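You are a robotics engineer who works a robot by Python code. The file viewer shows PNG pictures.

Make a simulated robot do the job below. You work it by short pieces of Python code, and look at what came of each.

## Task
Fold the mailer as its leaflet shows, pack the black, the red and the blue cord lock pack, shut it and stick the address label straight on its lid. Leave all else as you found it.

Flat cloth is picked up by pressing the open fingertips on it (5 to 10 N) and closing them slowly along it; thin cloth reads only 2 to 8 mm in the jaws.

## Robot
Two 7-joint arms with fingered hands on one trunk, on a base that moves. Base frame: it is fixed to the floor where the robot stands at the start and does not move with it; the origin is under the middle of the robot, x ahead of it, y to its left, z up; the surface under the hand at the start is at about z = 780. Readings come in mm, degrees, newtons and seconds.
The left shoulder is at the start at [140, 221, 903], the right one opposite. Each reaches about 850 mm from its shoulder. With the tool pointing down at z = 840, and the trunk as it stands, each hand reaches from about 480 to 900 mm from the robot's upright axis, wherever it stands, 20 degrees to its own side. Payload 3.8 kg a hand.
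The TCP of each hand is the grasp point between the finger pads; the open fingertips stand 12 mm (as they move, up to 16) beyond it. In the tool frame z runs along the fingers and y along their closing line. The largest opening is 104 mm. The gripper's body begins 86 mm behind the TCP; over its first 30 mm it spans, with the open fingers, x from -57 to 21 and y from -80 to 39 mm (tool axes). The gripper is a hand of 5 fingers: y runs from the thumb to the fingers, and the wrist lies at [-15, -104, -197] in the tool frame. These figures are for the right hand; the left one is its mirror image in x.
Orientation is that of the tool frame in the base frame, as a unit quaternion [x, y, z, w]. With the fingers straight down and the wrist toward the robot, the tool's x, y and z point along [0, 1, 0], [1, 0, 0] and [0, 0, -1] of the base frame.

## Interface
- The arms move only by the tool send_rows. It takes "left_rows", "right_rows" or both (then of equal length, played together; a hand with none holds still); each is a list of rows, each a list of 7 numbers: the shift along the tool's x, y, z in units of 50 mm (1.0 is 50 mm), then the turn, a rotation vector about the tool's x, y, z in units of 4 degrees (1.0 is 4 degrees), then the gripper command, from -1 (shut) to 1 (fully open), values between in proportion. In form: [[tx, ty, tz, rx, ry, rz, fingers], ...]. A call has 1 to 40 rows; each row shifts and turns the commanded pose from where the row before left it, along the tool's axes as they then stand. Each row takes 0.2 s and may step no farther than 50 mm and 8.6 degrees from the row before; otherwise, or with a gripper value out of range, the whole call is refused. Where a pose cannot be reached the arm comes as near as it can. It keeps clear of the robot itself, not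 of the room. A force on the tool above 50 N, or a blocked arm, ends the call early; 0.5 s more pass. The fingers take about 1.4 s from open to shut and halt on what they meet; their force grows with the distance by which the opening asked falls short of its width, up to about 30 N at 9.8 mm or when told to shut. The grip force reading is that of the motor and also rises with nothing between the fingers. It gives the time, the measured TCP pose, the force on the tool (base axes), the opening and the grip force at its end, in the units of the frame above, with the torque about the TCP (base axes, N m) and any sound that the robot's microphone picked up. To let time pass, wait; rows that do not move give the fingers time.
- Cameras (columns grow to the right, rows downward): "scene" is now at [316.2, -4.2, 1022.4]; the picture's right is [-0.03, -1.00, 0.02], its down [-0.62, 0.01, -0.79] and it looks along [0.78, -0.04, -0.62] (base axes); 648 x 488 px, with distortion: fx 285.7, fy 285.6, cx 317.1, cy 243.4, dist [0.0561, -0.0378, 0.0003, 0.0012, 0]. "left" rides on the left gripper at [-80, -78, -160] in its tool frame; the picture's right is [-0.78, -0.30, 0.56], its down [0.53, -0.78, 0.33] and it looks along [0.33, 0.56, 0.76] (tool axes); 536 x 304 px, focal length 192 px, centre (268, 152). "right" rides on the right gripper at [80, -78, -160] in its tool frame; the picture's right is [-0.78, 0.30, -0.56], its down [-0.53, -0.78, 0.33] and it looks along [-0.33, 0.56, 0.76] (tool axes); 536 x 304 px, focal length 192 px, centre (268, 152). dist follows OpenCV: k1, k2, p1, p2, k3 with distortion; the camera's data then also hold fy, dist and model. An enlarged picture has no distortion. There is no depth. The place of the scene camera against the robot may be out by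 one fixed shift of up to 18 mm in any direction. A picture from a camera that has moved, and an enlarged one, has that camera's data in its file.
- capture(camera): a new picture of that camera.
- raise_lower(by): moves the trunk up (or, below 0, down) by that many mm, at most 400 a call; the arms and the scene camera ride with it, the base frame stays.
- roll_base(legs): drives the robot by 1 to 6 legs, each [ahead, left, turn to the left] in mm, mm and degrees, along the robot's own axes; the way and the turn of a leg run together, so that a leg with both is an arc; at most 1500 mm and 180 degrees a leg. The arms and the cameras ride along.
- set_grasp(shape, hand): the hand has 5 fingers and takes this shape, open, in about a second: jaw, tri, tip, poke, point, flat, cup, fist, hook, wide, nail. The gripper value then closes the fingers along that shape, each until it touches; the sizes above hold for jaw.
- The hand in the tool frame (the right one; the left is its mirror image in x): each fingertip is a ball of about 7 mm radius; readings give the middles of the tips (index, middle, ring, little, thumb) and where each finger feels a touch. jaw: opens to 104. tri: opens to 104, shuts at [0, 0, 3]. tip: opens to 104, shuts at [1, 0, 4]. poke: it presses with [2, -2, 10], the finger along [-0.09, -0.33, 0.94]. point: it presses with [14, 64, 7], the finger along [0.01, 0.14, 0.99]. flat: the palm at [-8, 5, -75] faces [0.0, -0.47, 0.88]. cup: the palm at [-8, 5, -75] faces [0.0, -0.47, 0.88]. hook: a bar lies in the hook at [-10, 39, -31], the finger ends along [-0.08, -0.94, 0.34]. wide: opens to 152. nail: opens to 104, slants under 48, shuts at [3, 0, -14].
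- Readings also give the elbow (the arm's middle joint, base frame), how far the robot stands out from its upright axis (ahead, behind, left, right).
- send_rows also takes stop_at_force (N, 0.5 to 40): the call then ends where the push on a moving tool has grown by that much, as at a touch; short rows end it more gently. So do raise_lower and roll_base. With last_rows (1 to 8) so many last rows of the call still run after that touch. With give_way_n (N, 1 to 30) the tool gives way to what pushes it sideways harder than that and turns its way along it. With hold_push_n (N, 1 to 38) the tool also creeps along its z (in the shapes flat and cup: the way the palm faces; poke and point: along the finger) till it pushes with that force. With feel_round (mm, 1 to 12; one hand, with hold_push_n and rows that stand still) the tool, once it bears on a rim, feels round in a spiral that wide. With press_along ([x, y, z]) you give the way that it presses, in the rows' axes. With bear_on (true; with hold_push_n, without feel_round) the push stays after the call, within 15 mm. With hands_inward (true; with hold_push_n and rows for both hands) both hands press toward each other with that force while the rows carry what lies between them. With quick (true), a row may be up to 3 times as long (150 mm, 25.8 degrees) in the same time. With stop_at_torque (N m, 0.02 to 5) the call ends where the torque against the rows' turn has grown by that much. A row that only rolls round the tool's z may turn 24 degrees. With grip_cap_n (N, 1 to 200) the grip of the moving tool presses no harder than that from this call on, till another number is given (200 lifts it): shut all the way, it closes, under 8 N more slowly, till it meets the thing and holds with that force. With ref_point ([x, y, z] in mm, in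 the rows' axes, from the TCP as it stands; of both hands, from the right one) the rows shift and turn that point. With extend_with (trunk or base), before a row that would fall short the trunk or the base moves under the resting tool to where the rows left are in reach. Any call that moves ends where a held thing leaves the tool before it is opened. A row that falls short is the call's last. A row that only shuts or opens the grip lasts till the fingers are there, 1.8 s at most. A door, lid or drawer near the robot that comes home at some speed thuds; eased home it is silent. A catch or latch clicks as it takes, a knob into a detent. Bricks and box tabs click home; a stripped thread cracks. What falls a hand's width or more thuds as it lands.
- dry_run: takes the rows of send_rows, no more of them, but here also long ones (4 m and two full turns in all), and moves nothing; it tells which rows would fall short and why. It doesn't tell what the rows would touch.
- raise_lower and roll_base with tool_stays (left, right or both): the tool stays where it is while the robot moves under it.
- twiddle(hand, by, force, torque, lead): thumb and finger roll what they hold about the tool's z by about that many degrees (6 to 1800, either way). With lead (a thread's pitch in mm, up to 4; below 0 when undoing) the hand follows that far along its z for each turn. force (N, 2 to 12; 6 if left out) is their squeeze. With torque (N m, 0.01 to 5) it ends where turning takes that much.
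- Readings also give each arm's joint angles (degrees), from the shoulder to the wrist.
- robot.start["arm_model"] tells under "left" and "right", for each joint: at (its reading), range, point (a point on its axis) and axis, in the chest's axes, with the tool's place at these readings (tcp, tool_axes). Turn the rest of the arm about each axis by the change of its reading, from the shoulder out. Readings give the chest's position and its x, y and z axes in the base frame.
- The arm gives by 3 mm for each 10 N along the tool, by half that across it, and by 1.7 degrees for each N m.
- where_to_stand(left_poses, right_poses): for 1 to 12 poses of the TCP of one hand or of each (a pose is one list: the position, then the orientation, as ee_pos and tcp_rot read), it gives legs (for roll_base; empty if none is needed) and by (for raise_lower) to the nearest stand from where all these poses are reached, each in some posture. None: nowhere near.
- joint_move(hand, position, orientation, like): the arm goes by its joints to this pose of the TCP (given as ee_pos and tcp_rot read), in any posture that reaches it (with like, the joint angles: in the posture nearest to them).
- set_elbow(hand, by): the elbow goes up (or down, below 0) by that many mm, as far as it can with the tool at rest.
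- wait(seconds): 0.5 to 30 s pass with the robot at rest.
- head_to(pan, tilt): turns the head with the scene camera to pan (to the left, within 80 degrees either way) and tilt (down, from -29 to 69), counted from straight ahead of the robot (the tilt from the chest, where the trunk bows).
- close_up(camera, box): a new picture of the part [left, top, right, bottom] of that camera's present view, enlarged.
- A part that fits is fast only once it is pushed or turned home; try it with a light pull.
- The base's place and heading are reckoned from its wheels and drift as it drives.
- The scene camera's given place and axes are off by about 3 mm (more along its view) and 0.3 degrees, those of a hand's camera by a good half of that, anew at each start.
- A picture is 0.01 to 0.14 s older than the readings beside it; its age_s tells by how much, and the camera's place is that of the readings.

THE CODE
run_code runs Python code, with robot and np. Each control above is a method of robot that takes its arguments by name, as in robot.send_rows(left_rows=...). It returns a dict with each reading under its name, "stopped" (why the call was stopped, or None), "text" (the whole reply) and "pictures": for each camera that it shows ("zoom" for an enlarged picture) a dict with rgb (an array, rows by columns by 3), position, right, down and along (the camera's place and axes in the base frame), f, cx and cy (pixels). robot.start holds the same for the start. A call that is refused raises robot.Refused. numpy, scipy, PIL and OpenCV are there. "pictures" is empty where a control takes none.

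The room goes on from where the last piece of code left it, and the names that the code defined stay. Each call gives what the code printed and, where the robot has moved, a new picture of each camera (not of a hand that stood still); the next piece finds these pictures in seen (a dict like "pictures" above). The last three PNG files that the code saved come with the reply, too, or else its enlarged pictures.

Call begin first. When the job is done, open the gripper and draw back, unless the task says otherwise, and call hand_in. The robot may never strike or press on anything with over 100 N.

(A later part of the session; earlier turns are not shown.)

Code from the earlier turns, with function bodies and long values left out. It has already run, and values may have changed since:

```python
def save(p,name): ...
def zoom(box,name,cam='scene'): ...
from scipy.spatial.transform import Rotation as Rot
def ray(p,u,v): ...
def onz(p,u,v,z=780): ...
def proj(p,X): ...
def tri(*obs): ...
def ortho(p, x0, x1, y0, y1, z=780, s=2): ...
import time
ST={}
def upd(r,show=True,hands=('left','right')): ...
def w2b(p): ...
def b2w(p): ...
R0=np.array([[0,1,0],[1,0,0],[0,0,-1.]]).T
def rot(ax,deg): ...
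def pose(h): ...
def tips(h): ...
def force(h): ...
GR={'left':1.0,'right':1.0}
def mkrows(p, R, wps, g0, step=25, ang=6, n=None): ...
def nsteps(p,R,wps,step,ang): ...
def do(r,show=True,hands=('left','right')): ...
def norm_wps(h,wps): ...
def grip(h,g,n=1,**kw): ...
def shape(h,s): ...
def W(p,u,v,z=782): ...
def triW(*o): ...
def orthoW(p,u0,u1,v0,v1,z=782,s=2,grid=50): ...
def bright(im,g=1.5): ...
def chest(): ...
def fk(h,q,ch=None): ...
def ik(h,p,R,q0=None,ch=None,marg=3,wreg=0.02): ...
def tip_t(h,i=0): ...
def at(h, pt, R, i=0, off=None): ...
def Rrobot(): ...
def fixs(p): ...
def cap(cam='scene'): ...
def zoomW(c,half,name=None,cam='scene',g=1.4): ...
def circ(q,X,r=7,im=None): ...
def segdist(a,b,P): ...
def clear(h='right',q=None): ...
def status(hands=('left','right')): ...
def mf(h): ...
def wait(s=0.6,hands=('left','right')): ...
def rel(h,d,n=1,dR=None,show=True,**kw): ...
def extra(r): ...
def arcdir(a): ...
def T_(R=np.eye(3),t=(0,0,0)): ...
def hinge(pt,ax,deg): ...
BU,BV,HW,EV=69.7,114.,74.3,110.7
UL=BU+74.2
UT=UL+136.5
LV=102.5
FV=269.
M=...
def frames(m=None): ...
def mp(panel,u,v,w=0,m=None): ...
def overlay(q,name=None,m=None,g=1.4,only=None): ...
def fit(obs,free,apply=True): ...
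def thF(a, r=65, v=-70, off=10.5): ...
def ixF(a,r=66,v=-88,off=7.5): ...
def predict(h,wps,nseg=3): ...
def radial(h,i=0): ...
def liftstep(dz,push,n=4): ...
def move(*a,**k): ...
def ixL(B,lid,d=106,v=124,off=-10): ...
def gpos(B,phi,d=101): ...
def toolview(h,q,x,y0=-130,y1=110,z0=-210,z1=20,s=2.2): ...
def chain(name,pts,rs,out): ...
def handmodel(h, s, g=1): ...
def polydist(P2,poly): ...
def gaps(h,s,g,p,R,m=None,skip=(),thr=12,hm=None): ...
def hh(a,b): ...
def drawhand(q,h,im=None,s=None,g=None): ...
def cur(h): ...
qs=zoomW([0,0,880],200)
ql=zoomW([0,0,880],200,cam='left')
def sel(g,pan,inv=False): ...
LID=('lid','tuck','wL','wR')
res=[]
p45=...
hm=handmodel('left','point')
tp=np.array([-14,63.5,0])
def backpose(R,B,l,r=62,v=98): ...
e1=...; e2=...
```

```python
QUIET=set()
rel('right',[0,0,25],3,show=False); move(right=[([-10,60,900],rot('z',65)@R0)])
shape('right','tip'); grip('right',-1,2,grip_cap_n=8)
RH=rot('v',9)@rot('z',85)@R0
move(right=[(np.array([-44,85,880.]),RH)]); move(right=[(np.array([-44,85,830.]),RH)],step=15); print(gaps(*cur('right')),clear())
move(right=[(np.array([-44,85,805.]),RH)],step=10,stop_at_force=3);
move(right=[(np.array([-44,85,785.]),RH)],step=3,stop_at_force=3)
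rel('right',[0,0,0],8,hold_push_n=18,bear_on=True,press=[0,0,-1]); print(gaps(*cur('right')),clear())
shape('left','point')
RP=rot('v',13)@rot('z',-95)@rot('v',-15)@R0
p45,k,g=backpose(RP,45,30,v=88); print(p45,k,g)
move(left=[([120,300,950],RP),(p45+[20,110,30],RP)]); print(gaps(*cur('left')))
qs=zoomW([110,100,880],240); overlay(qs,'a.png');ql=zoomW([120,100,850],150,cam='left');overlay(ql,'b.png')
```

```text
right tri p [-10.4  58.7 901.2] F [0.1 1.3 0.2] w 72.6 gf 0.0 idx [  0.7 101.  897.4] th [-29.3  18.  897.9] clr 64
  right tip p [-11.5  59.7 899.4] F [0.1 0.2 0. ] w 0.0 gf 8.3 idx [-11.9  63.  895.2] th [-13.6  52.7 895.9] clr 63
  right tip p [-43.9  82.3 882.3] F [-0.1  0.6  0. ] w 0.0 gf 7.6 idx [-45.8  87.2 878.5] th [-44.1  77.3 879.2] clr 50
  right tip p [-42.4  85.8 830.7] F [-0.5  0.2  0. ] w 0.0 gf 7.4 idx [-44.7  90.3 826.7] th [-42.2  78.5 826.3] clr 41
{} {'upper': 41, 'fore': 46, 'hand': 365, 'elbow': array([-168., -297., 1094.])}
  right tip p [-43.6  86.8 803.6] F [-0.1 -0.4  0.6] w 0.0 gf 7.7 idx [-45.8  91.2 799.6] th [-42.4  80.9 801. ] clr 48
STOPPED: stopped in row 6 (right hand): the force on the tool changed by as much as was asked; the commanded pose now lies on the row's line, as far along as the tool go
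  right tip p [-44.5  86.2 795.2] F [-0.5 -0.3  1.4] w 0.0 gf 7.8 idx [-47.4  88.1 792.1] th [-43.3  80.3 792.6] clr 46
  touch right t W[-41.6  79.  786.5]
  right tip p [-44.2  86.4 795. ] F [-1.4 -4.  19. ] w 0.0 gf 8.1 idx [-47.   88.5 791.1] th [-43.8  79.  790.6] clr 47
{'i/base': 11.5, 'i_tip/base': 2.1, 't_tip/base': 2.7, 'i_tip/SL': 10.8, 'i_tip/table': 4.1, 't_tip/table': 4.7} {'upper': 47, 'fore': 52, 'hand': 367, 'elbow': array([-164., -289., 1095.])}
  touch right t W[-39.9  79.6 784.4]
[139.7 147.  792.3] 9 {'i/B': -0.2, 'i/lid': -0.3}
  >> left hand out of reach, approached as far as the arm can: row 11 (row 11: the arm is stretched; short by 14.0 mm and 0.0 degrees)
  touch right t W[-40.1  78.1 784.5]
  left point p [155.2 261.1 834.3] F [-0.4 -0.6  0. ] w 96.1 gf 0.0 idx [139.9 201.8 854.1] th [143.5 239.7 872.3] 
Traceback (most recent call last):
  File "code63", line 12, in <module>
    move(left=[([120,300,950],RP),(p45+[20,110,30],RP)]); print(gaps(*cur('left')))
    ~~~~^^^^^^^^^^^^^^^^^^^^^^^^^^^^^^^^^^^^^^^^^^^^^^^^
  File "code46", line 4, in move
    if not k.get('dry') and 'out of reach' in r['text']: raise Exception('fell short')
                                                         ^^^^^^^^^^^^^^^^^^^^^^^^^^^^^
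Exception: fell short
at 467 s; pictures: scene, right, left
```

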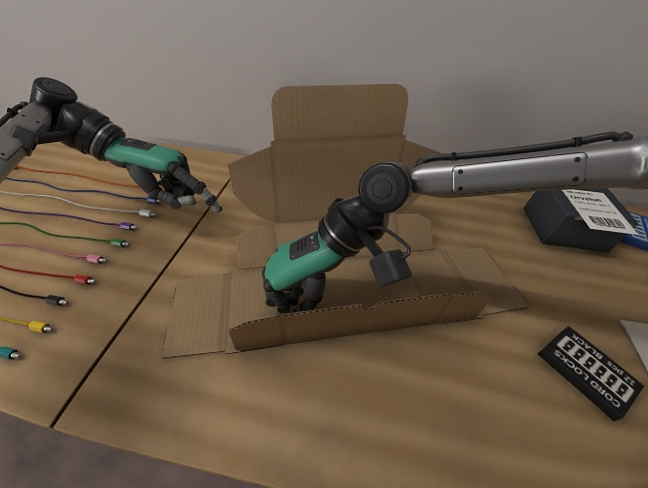

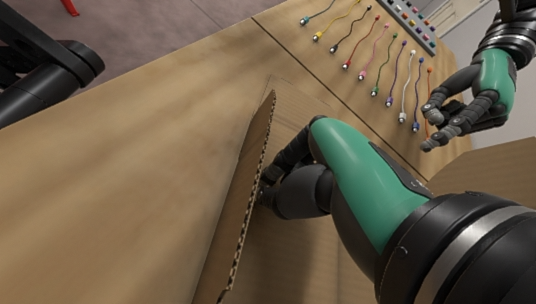

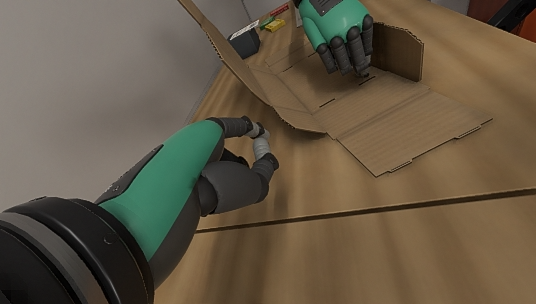

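```python
def pathgaps(h,wps,m=None,thr=6,skip=(),s=None):
    p,R=pose(h);g=GR[h];worst={}
    for p1,R1,g1 in norm_wps(h,wps):
        rv=Rot.from_matrix(R.T@R1).as_rotvec();k=int(max(np.linalg.norm(p1-p)/8,np.degrees(np.linalg.norm(rv))/4,abs(g1-g)*6))+1
        for j in range(1,k+1):
            for a,b in gaps(h,s or ST[h+'_shape'],g+(g1-g)*j/k,p+(p1-p)*j/k,R@Rot.from_rotvec(rv*j/k).as_matrix(),m,skip=skip,thr=thr).items(): worst[a]=min(worst.get(a,99),b)
        p,R,g=p1,R1,g1
    return worst
RP=rot('v',10)@rot('z',-95)@rot('v',-17)@R0
p45,k,g=backpose(RP,45,30,v=90); print(p45,k,g)
w=[(p45+[8,90,8],RP),(p45+[6,40,-2],RP),(p45+[4,0,-3],RP)]
print(pathgaps('left',w),predict('left',w))
move(left=w,step=10,stop_at_force=3)
ql=zoomW([120,100,840],90,cam='left');overlay(ql,'b.png')
```

```text
[141.  148.4 790.3] 10 {'i/B': -0.2, 'i/lid': -0.3, 'i/wL': -0.3}
{'i/B': 5.5, 'i/wL': 5.3, 'i/lid': 5.2} (999, 0, array([ 84.5,  13.3, -51.4,  37.4, 106.6, -87.7, -74.3]))
  touch right t W[-41.4  79.8 784.6]
  left point p [142.5 147.4 788.5] F [-0.1 -0.  -0.1] w 96.1 gf 0.1 idx [126.4  88.9 809.7] th [129.2 127.3 826.7]
at 476 s; pictures: scene, left, b.png
```

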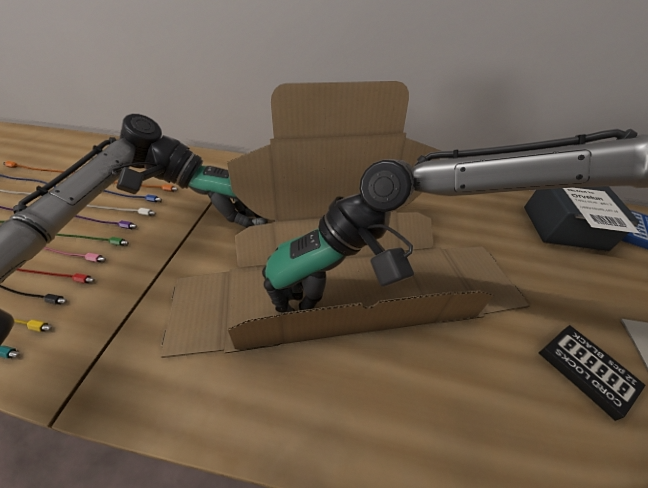

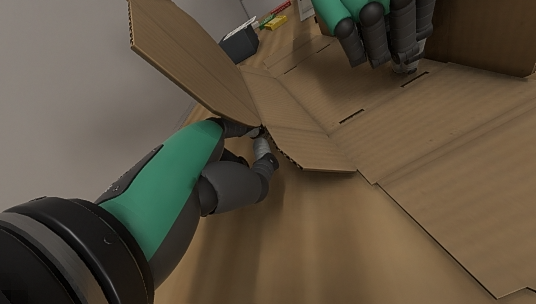

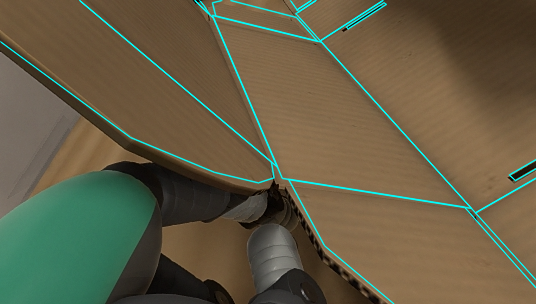

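```python
def lrel(B): return np.interp(B,[45,65,90,122],[30,30,0,-38])
for Bs in ((52,60),(70,80),(90,100)):
    move(left=[(backpose(RP,B,lrel(B),v=90)[0],RP) for B in Bs],step=5); wait(0.5)
M.update(B=98,lid=-10)
qs=zoomW([50,50,900],240); overlay(qs,'a.png');ql=zoomW([60,100,850],120,cam='left');overlay(ql,'b.png')
```

```text
touch left i W[109.9  97.9 843.7]
  touch right t W[-40.4  79.3 783.9]
  left point p [129.  149.3 806.5] F [ 0.9  0.  -0.8] w 96.1 gf 0.0 idx [112.1  91.7 827.4] th [115.3 129.2 844.5] 
  touch left i W[109.9  97.8 844.1]
  touch right t W[-41.1  79.2 784.7]
  meanF ('left', [0.63, -0.1, -0.26]) ('right', [-0.71, -4.02, 17.73])
  touch left i W[ 82.1  91.8 843.1]
  touch right t W[-40.9  79.  784.3]
  left point p [102.1 147.6 819.1] F [ 3.7  0.9 -0.4] w 95.8 gf 0.1 idx [ 87.5  89.7 840.1] th [ 89.2 127.7 856.2] 
  touch left i W[ 84.1  92.1 844.7] t W[ 84.  125.8 849.9]
  touch right t W[-41.5  79.  785.1]
  meanF ('left', [2.7, -0.32, -1.42]) ('right', [-1.33, -4.12, 17.9])
  touch left i W[ 64.2  84.4 840.4]
  touch right t W[-41.   79.6 784.2]
  left point p [ 84.4 147.8 823. ] F [ 6.3  1.2 -3.5] w 0.1 gf 0.2 idx [ 70.4  89.9 842.7] th [ 70.5 127.3 860.5] 
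  touch left i W[ 63.1  84.4 841.9]
  touch right t W[-40.4  79.3 785.2]
  meanF ('left', [6.47, 1.1, -2.53]) ('right', [-1.35, -3.51, 18.59])
at 484 s; pictures: scene, left, a.png, b.png
```

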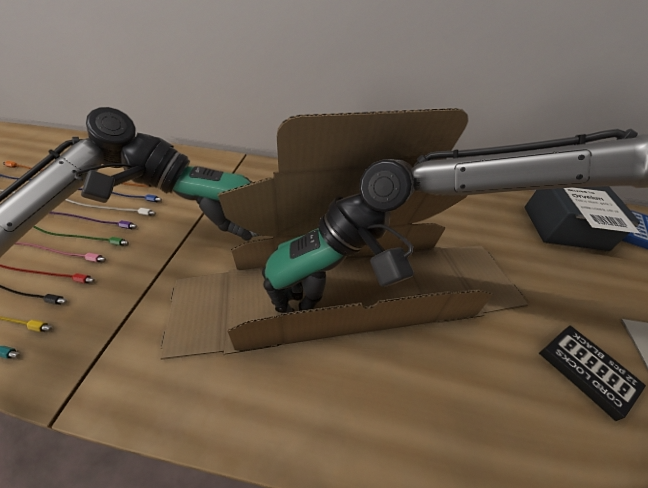

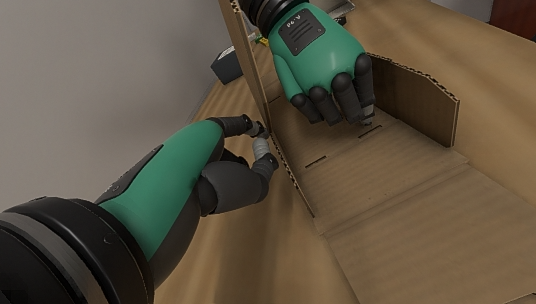

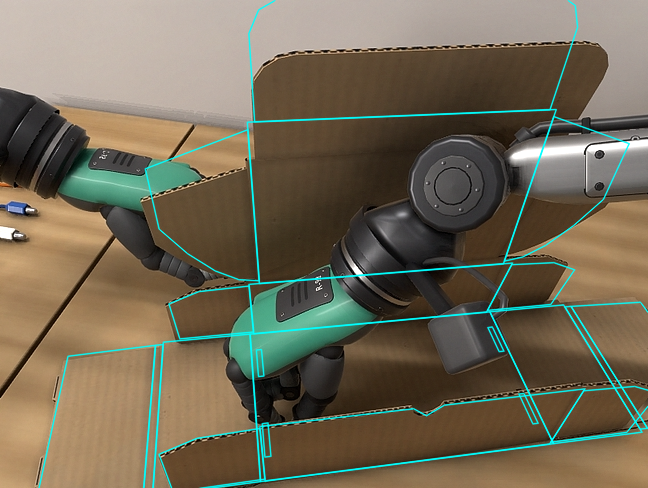

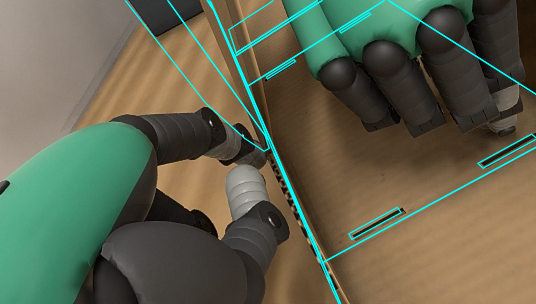

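```python
qr=zoomW([50,100,850],130,'c.png',cam='right')
fit([(qs,'lid',(UT,LV),(248,158)),(qs,'wL',(UL+108,169),(141,200)),(qs,'lid',(UL+3,LV),(259,281)),(qs,'eBL',(BU+57,175.3),(166,305)),(qs,'eBL',(BU+3,175.3),(177,340)),(qs,'IL',(64,FV),(67,355)),(qs,'eBR',(BU+57,-175.3),(567,264)),(qs,'eFL',(-BU-57,175.3),(160,455)),(qs,'tuck',(UT+70,80),(277,53)),(qs,'tuck',(UT+70,-80),(588,41))],['x','y','yaw','B','lid','wL','tuck'])
overlay(qs,'a.png');overlay(ql,'b.png'); print(gaps(*cur('right')))
```

```text
{'x': 4.4, 'y': -2.6, 'yaw': 2.6, 'B': 99.3, 'lid': 3.8, 'wL': 0.5, 'tuck': 0.2} err [0.5 1.2 2.7 0.8 1.8 2.9 0.7 1.6 5.5 3.4]
{'i/base': 10.6, 'i_tip/base': 1.2, 't_tip/base': 1.7, 't/F': 11.7, 'wrist/lid': 0.7, 'wrist_tip/lid': -9.9, 'wrist/tuck': 1.5, 'wrist_tip/tuck': -11.5, 'i_tip/SL': 11.1, 'i_tip/table': 3.2, 't_tip/table': 3.7}
at 486 s; pictures: c.png, a.png, b.png
```

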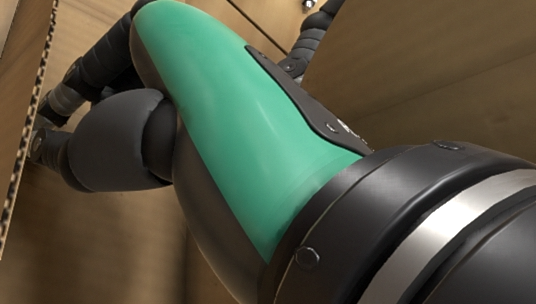

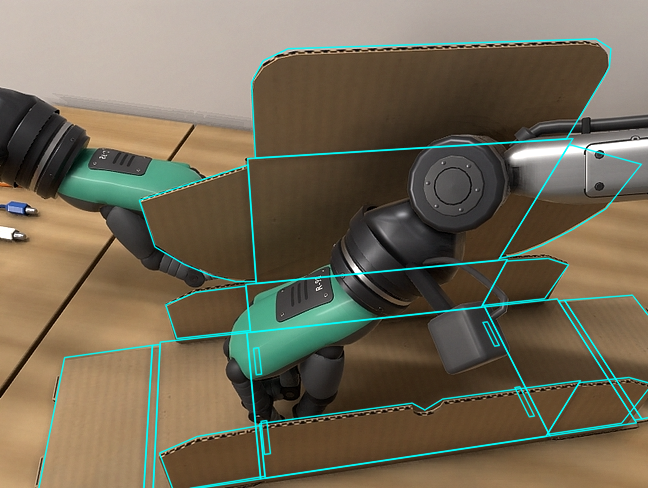

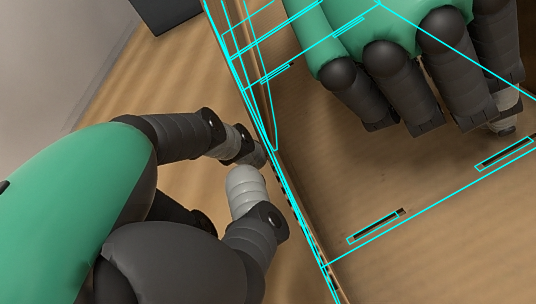

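```python
M.update(x=3.5,y=-3,yaw=2.2)
def Bfromtip():
    L=np.linalg.inv(frames()['base'])@np.r_[tips('left')[0],1]; d=L[[0,2]]-[BU,0]
    return np.degrees(np.arctan2(d[1],d[0])+np.arcsin(9.7/np.linalg.norm(d)))
print(Bfromtip())
def lrel(B): return np.interp(B,[45,70,99,122],[30,30,4,-30])
for B in (110,118,122,125):
    move(left=[(backpose(RP,B,lrel(B),v=90,r=60)[0],RP)],step=4); wait(0.5); print('B',Bfromtip())
    if Bfromtip()>120: break
M.update(B=Bfromtip(),lid=-30)
qs=zoomW([50,50,900],240); overlay(qs,'c.png')
move(left=[(backpose(RP,B,-10,v=90,r=60)[0],RP) for B in (110,95,80,70)],step=6); wait(1)
M.update(B=89,lid=-6)
qs=zoomW([50,50,900],240); overlay(qs,'a.png');ql=zoomW([60,100,850],160,cam='left');overlay(ql,'b.png')
```

```text
99.67843543297994
  touch left i W[ 52.7  81.9 842.7]
  touch right t W[-41.1  79.2 784.6]
  left point p [ 73.7 147.  823.7] F [6.3 1.2 0.2] w 0.1 gf 0.1 idx [ 58.5  88.2 845.7] th [ 59.5 126.8 861.3] 
  touch left i W[ 52.4  82.4 842.5]
  touch right t W[-41.6  79.3 784.5]
  meanF ('left', [5.19, 1.06, 0.78]) ('right', [-0.9, -3.72, 18.43])
B 108.8339868414401
  touch left i W[ 43.7  82.2 838.8]
  touch right t W[-40.9  79.6 785. ]
  left point p [ 65.4 149.5 817.7] F [4.8 0.3 2.9] w 0.1 gf 0.1 idx [ 49.3  89.1 840.9] th [ 51.2 129.2 855.3] 
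  touch left i W[ 44.   83.3 838.5]
  touch right t W[-41.1  79.6 785. ]
  meanF ('left', [5.45, 0.29, 3.21]) ('right', [-0.89, -3.64, 17.92])
B 117.52999233624733
  touch left i W[ 39.7  83.7 836.9]
  touch right t W[-40.2  78.  785.9]
  left point p [ 60.7 148.6 817.1] F [ 6.5 -0.5  5. ] w 0.1 gf 0.1 idx [ 45.4  89.9 839. ] th [ 46.7 128.5 854.8] 
  touch left i W[ 39.6  82.2 837.7]
  touch right t W[-39.5  78.  783.8]
  meanF ('left', [5.17, -0.72, 5.41]) ('right', [-0.72, -0.83, 17.78])
B 121.53533117640377
  touch right t W[-39.2  78.1 783.8]
  left point p [124.8 151.3 805.8] F [ 0.3 -0.4  0.1] w 0.0 gf 0.0 idx [108.3  93.  826.2] th [110.  130.5 842.9] 
  touch right t W[-38.7  78.  784.6]
  meanF ('left', [0.16, -0.2, 0.17]) ('right', [-0.47, -1.87, 19.21])
at 498 s; pictures: scene, left, c.png, a.png, b.png
```

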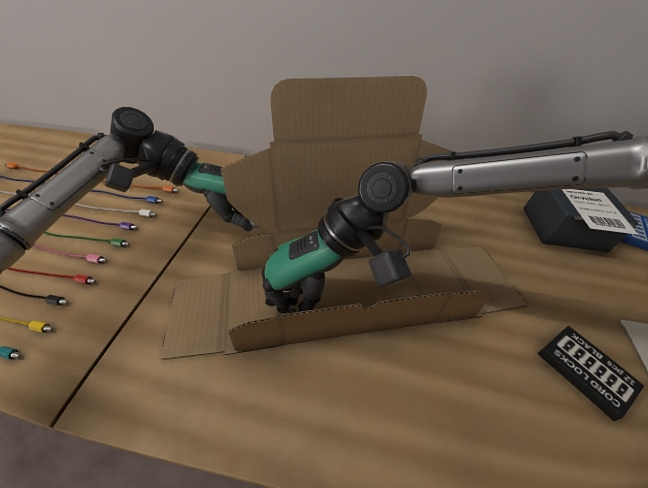

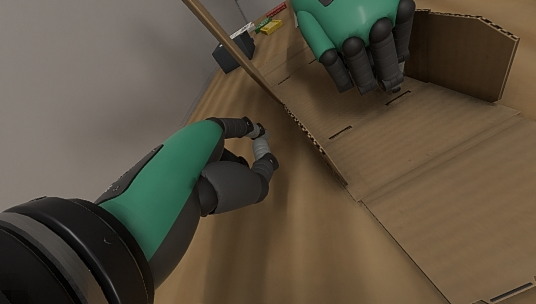

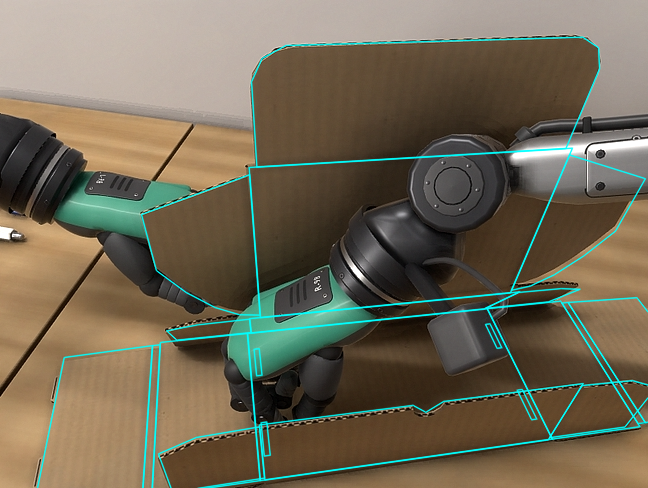

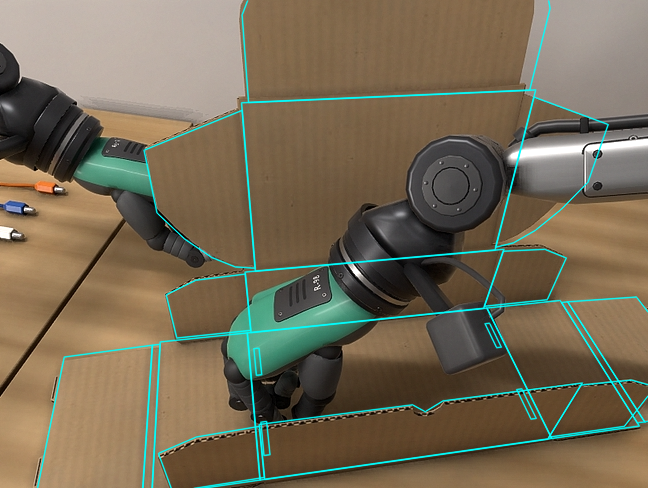

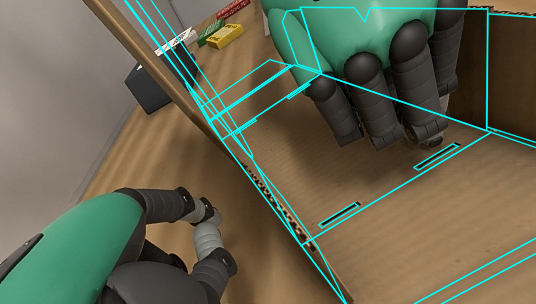

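```python
qr=zoomW([30,100,830],130,cam='right')
fit([(qs,'lid',(UT,LV),(238,98)),(qs,'lid',(UT,-LV),(528,84)),(qs,'lid',(UL+3,LV),(254,267)),(qs,'eBL',(BU+57,175.3),(166,292)),(qs,'eBL',(BU+3,175.3),(177,339)),(qs,'eBR',(BU+57,-175.3),(565,256)),(qs,'eFL',(-BU-57,175.3),(159,455)),(qs,'IL',(64,FV),(66,357)),(ql,'base',(51,105),(318,222)),(ql,'base',(-51,105),(457,142)),(ql,'F',(-BU-HW,EV),(487,11)),(ql,'base',(-BU,EV),(489,130)),(ql,'base',(BU,EV),(300,243))],['x','y','yaw','B','lid','F'])
overlay(qs,'a.png');overlay(ql,'b.png');overlay(qr,'c.png')
```

```text
{'x': 2.3, 'y': -3.0, 'yaw': 2.2, 'B': 86.3, 'lid': -6.8, 'F': 91.7} err [1.7 0.4 1.  0.9 0.8 0.5 1.1 2.  1.4 1.6 1.1 0.8 1.1]
at 500 s; pictures: a.png, b.png, c.png
```

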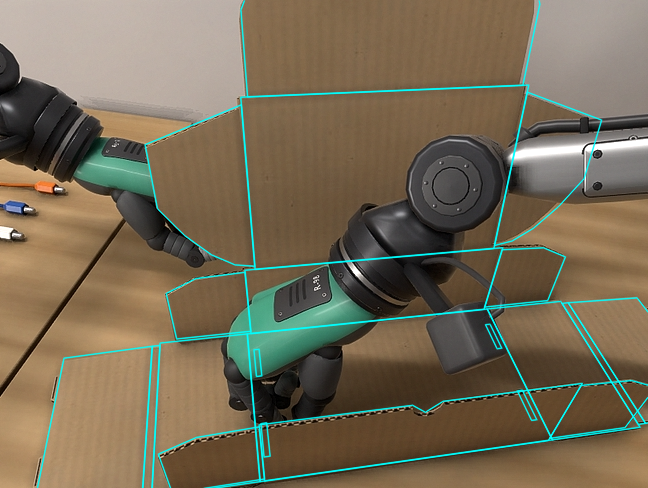

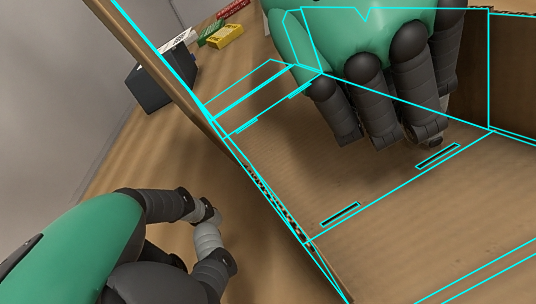

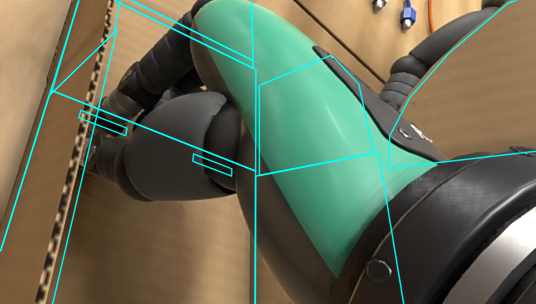

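```python
QUIET={'right'}
def lrel(B): return np.interp(B,[70,105,122],[-7,-7,-30])
move(left=[(backpose(RP,B,lrel(B),v=90,r=60)[0],RP) for B in (85,100,110,118,122)],step=5); wait(0.5);print('B',Bfromtip())
for B in (124.5,126.5):
    move(left=[(backpose(RP,B,lrel(B),v=90,r=60)[0],RP)],step=3); wait(0.5); print('B',Bfromtip())
    if Bfromtip()>122.5: break
move(left=[(backpose(RP,B,-10,v=90,r=60)[0],RP) for B in (110,95,80,70)],step=6); 
move(left=[(pose('left')[0]+[0,60,10],RP)])
M.update(B=88,lid=-8)
qs=zoomW([50,50,900],240); overlay(qs,'a.png');ql=zoomW([60,100,850],160,cam='left');overlay(ql,'b.png')
```

```text
touch left i W[ 44.4  82.9 838. ]
  left point p [ 64.6 147.  818.7] F [4.2 1.4 2.2] w 0.0 gf 0.0 idx [ 51.1  88.2 839.8] th [ 50.6 126.7 856.3] 
  touch left i W[ 44.   82.3 838. ]
  meanF ('left', [5.18, 0.74, 2.05]) ('right', [-0.96, -2.15, 17.83])
B 116.78562520011016
  touch left i W[ 38.6  83.5 834.3]
  left point p [ 59.6 149.2 814.3] F [ 7.8 -0.2  2.2] w 0.0 gf 0.2 idx [ 45.8  89.9 836.4] th [ 45.7 128.9 851.9] 
  touch left i W[ 38.7  82.8 834.1]
  meanF ('left', [7.04, 0.06, 1.76]) ('right', [-0.87, -3.68, 18.34])
B 122.09390556158716
  touch left i W[ 38.   83.1 833.6]
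  left point p [ 57.7 148.  814.7] F [8.2 0.3 1.7] w 96.2 gf 0.0 idx [ 43.8  89.3 837.2] th [ 43.8 127.5 852.2] 
  touch left i W[ 37.9  82.3 834.2]
  meanF ('left', [9.09, 0.03, 2.63]) ('right', [-2.48, -2.7, 18.13])
B 124.0798503537137
  left point p [123.2 147.8 807.1] F [ 0.2 -0.6  0.4] w 0.0 gf 0.1 idx [105.3  90.5 828.1] th [108.1 127.6 844.3] 
  left point p [122.7 209.3 817.1] F [0.3 0.4 0.1] w 0.0 gf 0.1 idx [106.5 151.7 838.7] th [108.5 189.1 854.7]
at 512 s; pictures: scene, left, a.png, b.png
```

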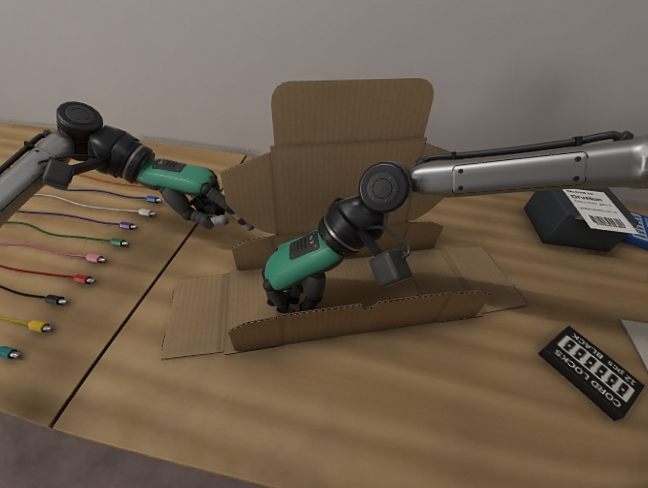

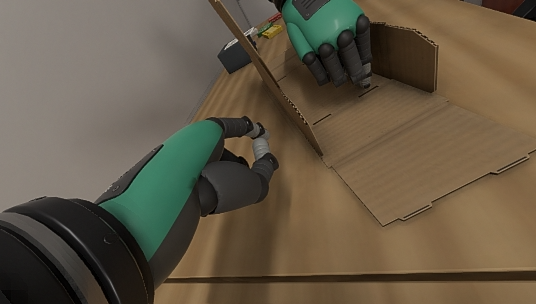

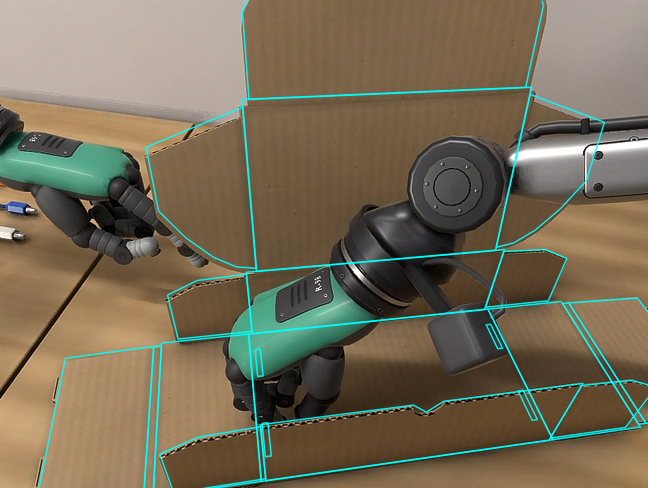

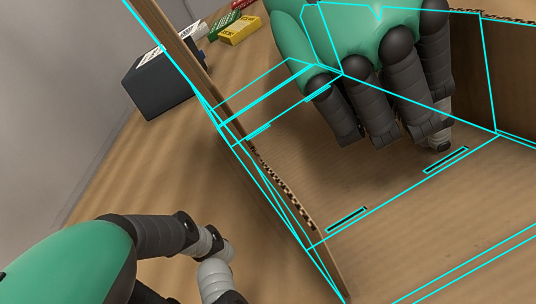

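```python
M.update(B=90,lid=-8,F=91.5)
TIPS={'point':np.array([14,63.5,0.]),'poke':np.array([2,-1,3.])}
def tipv(h,s): return TIPS[s]*([-1,1,1] if h=='left' else 1)
def ori(yaw,tilt=0,roll=0): return rot('z',yaw)@rot('v',tilt)@rot('u',roll)@R0
def earpt(e,a,r,hh_,m=None):
    m=dict(m or M,**{e:a}); su=-1 if e[1]=='F' else 1; sv=1 if e[2]=='L' else -1
    return mp(e,su*(BU+hh_),sv*(EV+r),-9.8,m),m
def search_ear(h,e,yaws,angs=(0,30,60,90,125),shapes=('point','poke'),rh=((52,45),(52,55)),top=8,m0=None):
    res=[]
    for s in shapes:
        hm=handmodel(h,s)
        for yaw in yaws:
            for tilt in (-30,-15,0,15):
                for roll in (-20,0,20):
                    R=ori(yaw,tilt,roll)
                    for r,z in rh:
                        worst={};bad=False
                        for a in angs:
                            X,m=earpt(e,a,r,z,m0);p=X-R@tipv(h,s)
                            for k,v in gaps(h,s,1,p,R,m,hm=hm,thr=10,skip=[('i_tip',e)]).items():
                                if k=='i/'+e: v+=8
                                worst[k]=min(worst.get(k,99),v)
                            if min(worst.values(),default=10)<-2: bad=True;break
                        if not bad: res.append((round(min(worst.values(),default=10),1),s,yaw,tilt,roll,r,z,worst))
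    res.sort(key=lambda x:-x[0]);n=0
    for x in res:
        R=ori(*x[2:5]);e_=0;c=999
        for a in (0,125):
            q,e1,e2=ik(h,earpt(e,a,x[5],x[6],m0)[0]-R@tipv(h,x[1]),R,wreg=0.005);e_=max(e_,e1,e2)
            if h=='right': c=min(c,min(list(clear(h,q).values())[:3]))
        if e_<0.5: print(x,c);n+=1
        if n>=top: break
t0=time.time()
print('BL');search_ear('left','eBL',(-90,-75,-60,-45,-30,-15,0))
print('FL');search_ear('left','eFL',(-90,-60,-45,-30,0),m0=dict(M,eBL=90))
print(time.time()-t0)
```

```text
BL
(9.4, 'point', -75, -30, -20, 52, 45, {'i/eBL': 9.4}) 999
(9.4, 'point', -75, -30, -20, 52, 55, {'i/eBL': 9.4, 'r/wL': 9.4}) 999
(8.9, 'point', -15, 15, -20, 52, 45, {'i/eBL': 8.9}) 999
(8.9, 'point', -15, 15, -20, 52, 55, {'i/eBL': 8.9}) 999
(8.8, 'point', -45, 0, -20, 52, 45, {'i/eBL': 8.8}) 999
(8.8, 'point', -45, 0, -20, 52, 55, {'i/eBL': 8.8}) 999
(8.7, 'point', -60, -15, -20, 52, 45, {'i/eBL': 8.7}) 999
(8.7, 'point', -60, -15, -20, 52, 55, {'i/eBL': 8.7, 'palm/wL': 9.9, 'r/wL': 9.6}) 999
FL
(9.5, 'point', -90, -30, 20, 52, 45, {'i/eFL': 9.5}) 999
(9.5, 'point', -90, -30, 20, 52, 55, {'i/eFL': 9.5}) 999
(8.8, 'point', -90, -15, 20, 52, 45, {'i/eFL': 8.8}) 999
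(8.8, 'point', -90, -15, 20, 52, 55, {'i/eFL': 8.8}) 999
(8.6, 'poke', -90, -30, 0, 52, 45, {'i/eFL': 8.6, 'm/eFL': 9.2, 'l/eBL': 9.5}) 999
(8.6, 'poke', -90, -30, 0, 52, 55, {'i/eFL': 8.6}) 999
(8.4, 'point', -45, -30, -20, 52, 45, {'i/eFL': 8.4}) 999
(7.1, 'point', -90, 0, 0, 52, 55, {'i/eFL': 7.1}) 999
26.02999758720398
at 512 s; pictures: none, as the robot has not moved
```

```python
QUIET=set()
rel('right',[0,0,20],2,show=False)
RH=ori(45)
w=[([-25,60,830],rot('v',4)@ori(75)),([-5,-25,830],RH),([-5,-25,803],RH)];print(pathgaps('right',w))
move(right=w); move(right=[([-5,-25,785],RH)],step=3,stop_at_force=3)
rel('right',[0,0,0],6,hold_push_n=18,bear_on=True,press=[0,0,-1])
QUIET={'right'}
RE=ori(-60,-15,-20);tpL=tipv('left','point')
def earpose(h,e,a,R,r=52,z=45,s='point'): return earpt(e,a,r,z)[0]-R@tipv(h,s)
w=[(pose('left')[0]+[-10,60,0],None),(earpose('left','eBL',-12,RE,r=90),RE),(earpose('left','eBL',-10,RE),RE)]
print(pathgaps('left',w),predict('left',w)[:2])
move(left=w,step=15,stop_at_force=3)
for As in ((10,30),(50,70),(90,105)):
    move(left=[(earpose('left','eBL',a,RE),RE) for a in As],step=5); wait(0.5,['left'])
M['eBL']=105
qs=zoomW([30,90,820],130); overlay(qs,'a.png');ql=zoomW([30,100,820],100,cam='left');overlay(ql,'b.png');qr=zoomW([30,100,820],120,cam='right');overlay(qr,'c.png')
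```

```text
{}
  right tip p [ -5.5 -26.8 802.2] F [-0.4 -0.9  1.9] w 0.0 gf 8.3 idx [ -4.3 -23.2 798.5] th [ -9.  -33.  798.4] clr 71
STOPPED: stopped in row 4 (right hand): the force on the tool changed by as much as was asked; the commanded pose now lies on the row's line, as far along as the tool go
  right tip p [ -5.3 -25.  795.9] F [0.6 0.8 1.3] w 0.0 gf 8.0 idx [ -5.8 -21.4 791.8] th [ -9.3 -32.1 791.2] clr 70
  touch right t W[-11.1 -31.  784.4]
  right tip p [ -4.  -23.5 795.7] F [-1.2 -1.1 17.8] w 0.0 gf 8.6 idx [ -3.5 -20.4 791.5] th [ -6.9 -31.  793.2] clr 72
{} (999, 0)
  left point p [ 67.1 219.6 807.5] F [-0.6  0.2  0.3] w 0.0 gf 0.0 idx [ 84.4 162.1 828.4] th [ 70.7 196.3 845.7] 
  touch left i W[ 43.7 157.  825.9]
  left point p [ 30.2 216.8 806. ] F [ 1.2  0.4 -0.1] w 0.0 gf 0.1 idx [ 48.  159.5 826.9] th [ 34.2 193.5 844.3] 
  touch left i W[ 42.7 157.8 824.9]
  meanF ('left', [1.08, 0.86, -0.67])
  touch left i W[ 17.8 128.1 826.6]
  left point p [  2.6 194.7 806.4] F [-0.2  1.4 -0.7] w 0.2 gf 0.1 idx [ 19.6 136.7 827.3] th [  6.4 171.4 844.7] 
  touch left i W[ 17.4 127.7 826.7]
  meanF ('left', [0.34, 1.22, -0.6])
  touch left i W[ 18.7  97.4 822.7]
  left point p [ -4.2 161.2 805.8] F [-0.5  0.7 -0.6] w 95.9 gf 0.2 idx [ 13.7 104.3 826.2] th [ -0.5 137.9 844.1] 
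  touch left i W[ 19.4  97.5 822. ]
  meanF ('left', [-0.13, 0.77, 0.41])
at 534 s; pictures: scene, right, left, a.png, b.png, c.png
```

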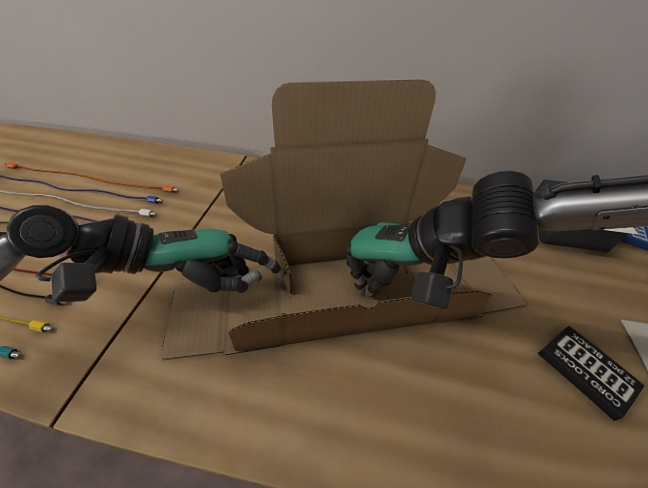

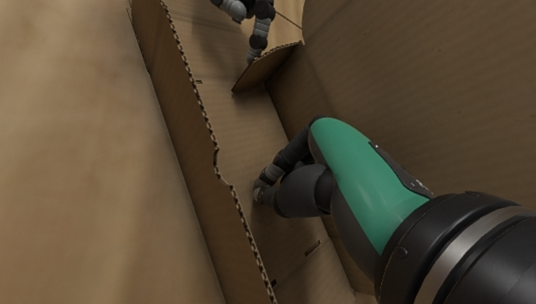

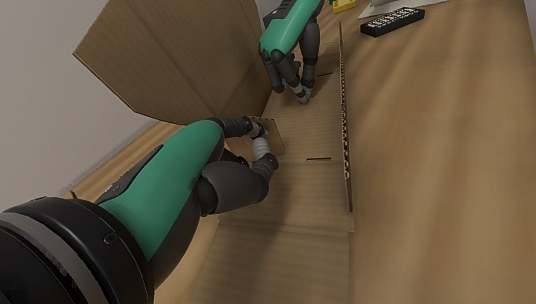

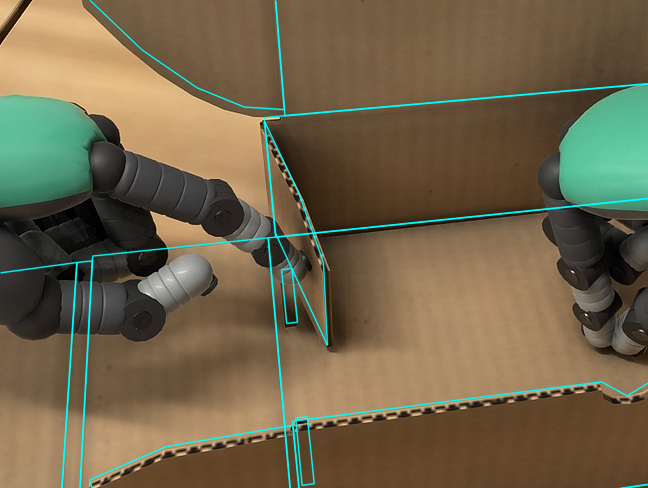

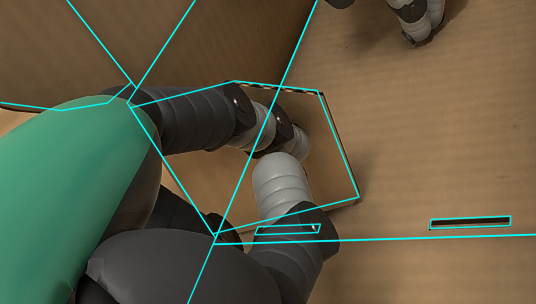

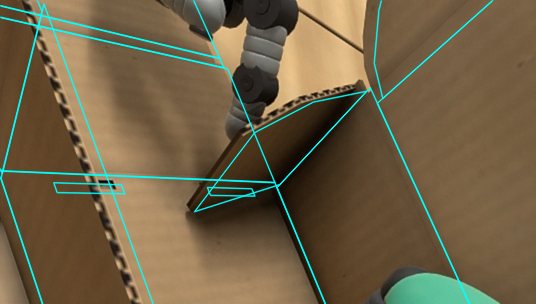

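```python
move(left=[(earpose('left','eBL',a,RE),RE) for a in (116,126)],step=4); wait(0.5,['left'])
move(left=[(earpose('left','eBL',a,RE),RE) for a in (110,90,65)],step=6); wait(0.5,['left'])
M['eBL']=90
qs=zoomW([30,90,820],130); overlay(qs,'a.png');ql=zoomW([30,100,820],100,cam='left');overlay(ql,'b.png')
```

```text
touch left i W[ 24.2  81.4 821.7]
  left point p [  2.5 144.8 805.8] F [-0.8  1.9 -0.1] w 0.3 gf 0.0 idx [ 20.6  86.6 825.7] th [  6.1 121.5 844.1] 
  touch left i W[ 25.9  81.  822.2]
  meanF ('left', [-0.33, 1.06, 0.08])
  left point p [  4.5 198.4 804.6] F [ 0.2 -0.7  0.3] w 0.3 gf 0.1 idx [ 23.9 140.2 824.8] th [  8.1 175.1 842.9] 
  meanF ('left', [0.48, 0.07, -0.09])
at 542 s; pictures: scene, left, a.png, b.png
```

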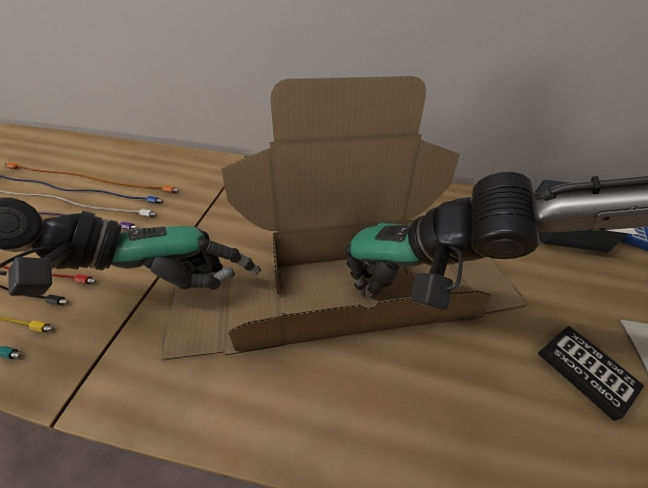

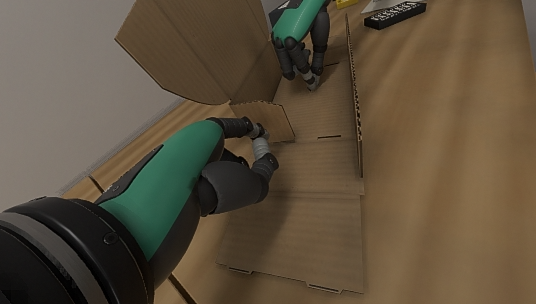

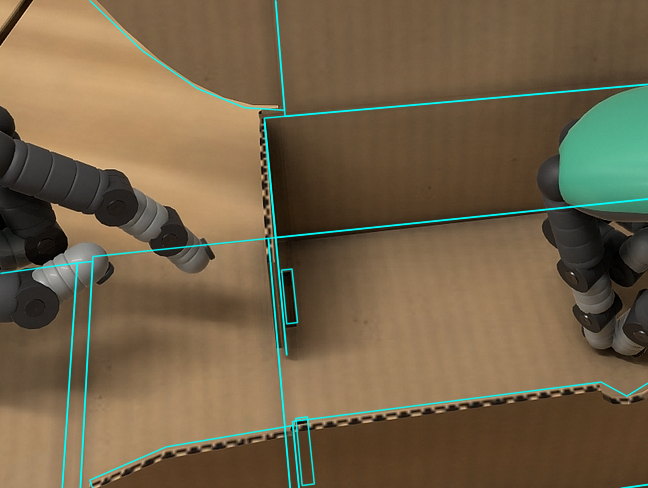

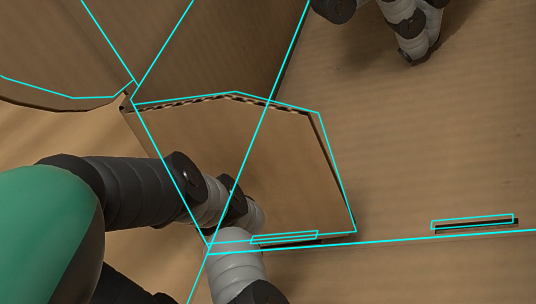

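```python
M.update(B=88.5,eBL=90,x=1.8)
RE=ori(-90,-20,20)
w=[(pose('left')[0]+[-10,70,10],None),(earpose('left','eFL',-12,RE,r=110,z=60),RE),(earpose('left','eFL',-12,RE),RE)]
print(pathgaps('left',w),predict('left',w)[:2])
move(left=w,step=15,stop_at_force=3)
for As in ((10,30),(50,70),(90,105),(116,126)):
    move(left=[(earpose('left','eFL',a,RE),RE) for a in As],step=5); wait(0.5,['left'])
M['eFL']=126
qs=zoomW([-30,90,820],130); overlay(qs,'c.png')
move(left=[(earpose('left','eFL',a,RE),RE) for a in (110,90,65)],step=6); wait(0.5,['left'])
M['eFL']=90
qs=zoomW([-10,90,820],130); overlay(qs,'a.png');ql=zoomW([-10,100,820],120,cam='left');overlay(ql,'b.png')
```

```text
{} (999, 0)
  left point p [-78.4 214.5 812.2] F [-0.3  0.5 -0.6] w 0.3 gf 0.0 idx [-90.3 153.4 829.3] th [-105.   191.6  840.3] 
  touch left i W[-55.  150.1 824.1]
  left point p [-44.7 217.6 809.3] F [-2.5  0.1 -0.8] w 0.3 gf 0.2 idx [-58.7 157.5 825.6] th [-71.5 194.7 837.3] 
  touch left i W[-54.3 150.1 825. ]
  meanF ('left', [-3.2, 0.76, -0.19])
  touch left i W[-21.5 129.9 825.5]
  left point p [-12.9 196.7 810.1] F [-9.   9.6  5.2] w 0.1 gf 0.0 idx [-25.3 137.  827. ] th [-39.6 174.4 838.5] 
  touch left i W[-23.9 130.4 825.9]
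  meanF ('left', [-8.21, 10.25, 4.92])
  touch left i W[ -7.9 102.1 822.3]
  left point p [ -1.7 165.6 810.2] F [-5.9 12.2  5.5] w 96.1 gf 0.0 idx [-11.9 109.2 825.5] th [-27.9 142.3 838.4] 
  touch left i W[ -8.  102.  823.8]
  meanF ('left', [-6.4, 13.93, 6.18])
  touch left i W[ -9.4  81.3 821.9]
  left point p [ -4.9 146.2 806.2] F [ 1.9 16.8  3.7] w 96.1 gf 0.1 idx [-13.5  87.2 824.1] th [-31.2 122.9 834.2] 
  meanF ('left', [1.61, 9.77, 2.46])
  left point p [-19.1 199.6 811.4] F [-1.   0.4  0.4] w 0.0 gf 0.2 idx [-31.7 139.6 828.8] th [-45.4 176.3 839.4] 
  meanF ('left', [0.18, 0.09, 0.01])
at 567 s; pictures: scene, left, c.png, a.png, b.png
```

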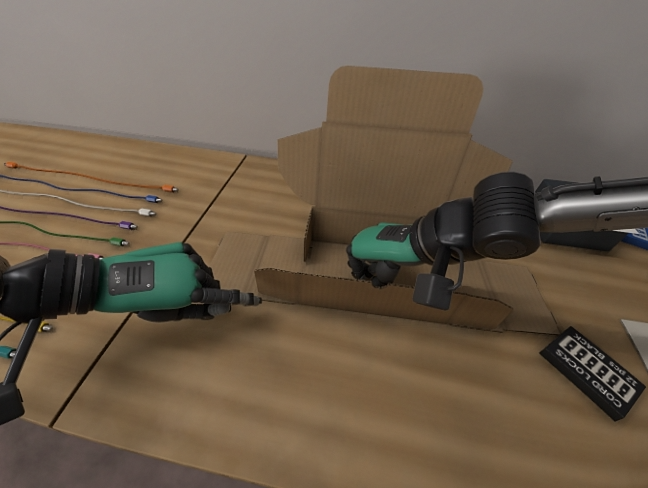

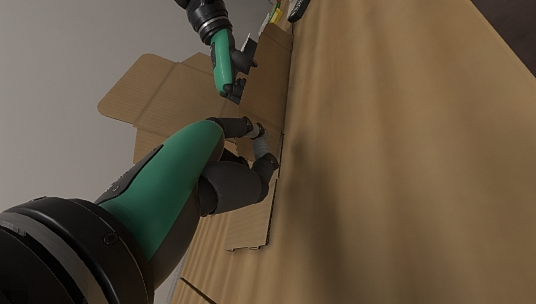

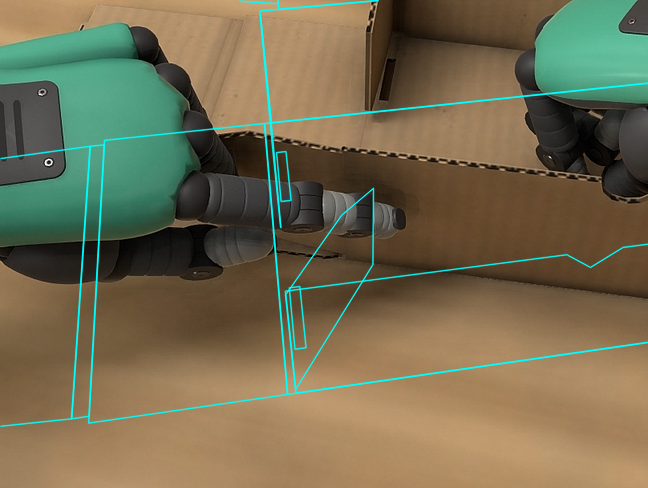

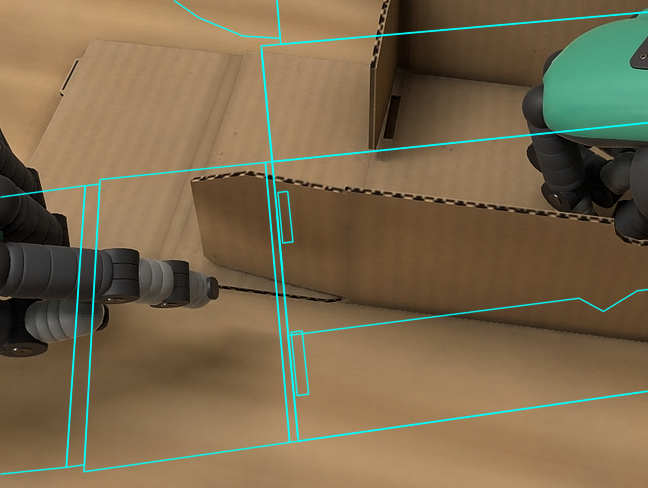

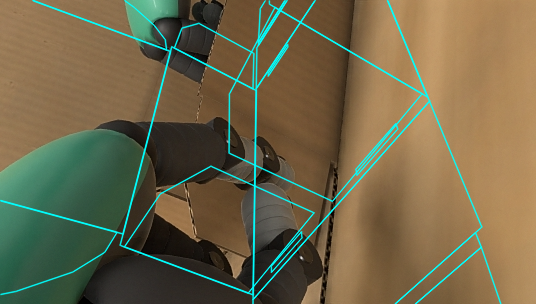

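```python
QUIET=set(); wait(0.5); status()
move(left=[(pose('left')[0]+[-30,60,40],None)],step=15,stop_at_force=3)
qs=zoomW([20,-20,840],320,'a.png'); q2=zoomW([0,90,800],90,'b.png'); ql=zoomW([0,90,810],110,'c.png',cam='left')
```

```text
touch right t W[ -5.8 -35.1 783.4]
  meanF ('left', [0.31, 0.17, 0.04]) ('right', [-0.76, -4.03, 17.57])
  left point p [-19.  199.3 811.1] F [-0.2  1.2 -0.2] w 0.0 gf 0.1 idx [-31.7 139.3 828.5] th [-45.3 175.9 839.2] 
  right tip p [ -5.2 -25.5 793.4] F [-0.6 -3.8 17.2] w 0.0 gf 8.3 idx [ -6.6 -24.3 790.1] th [ -2.4 -33.8 791.4] clr 71
  touch right t W[ -7.  -34.5 783.3]
  left point p [-47.5 258.2 848.9] F [-0.5 -0.2 -0.6] w 0.0 gf 0.1 idx [-60.1 198.2 866.3] th [-73.8 234.9 877. ]
at 571 s; pictures: scene, left, a.png, b.png, c.png
```

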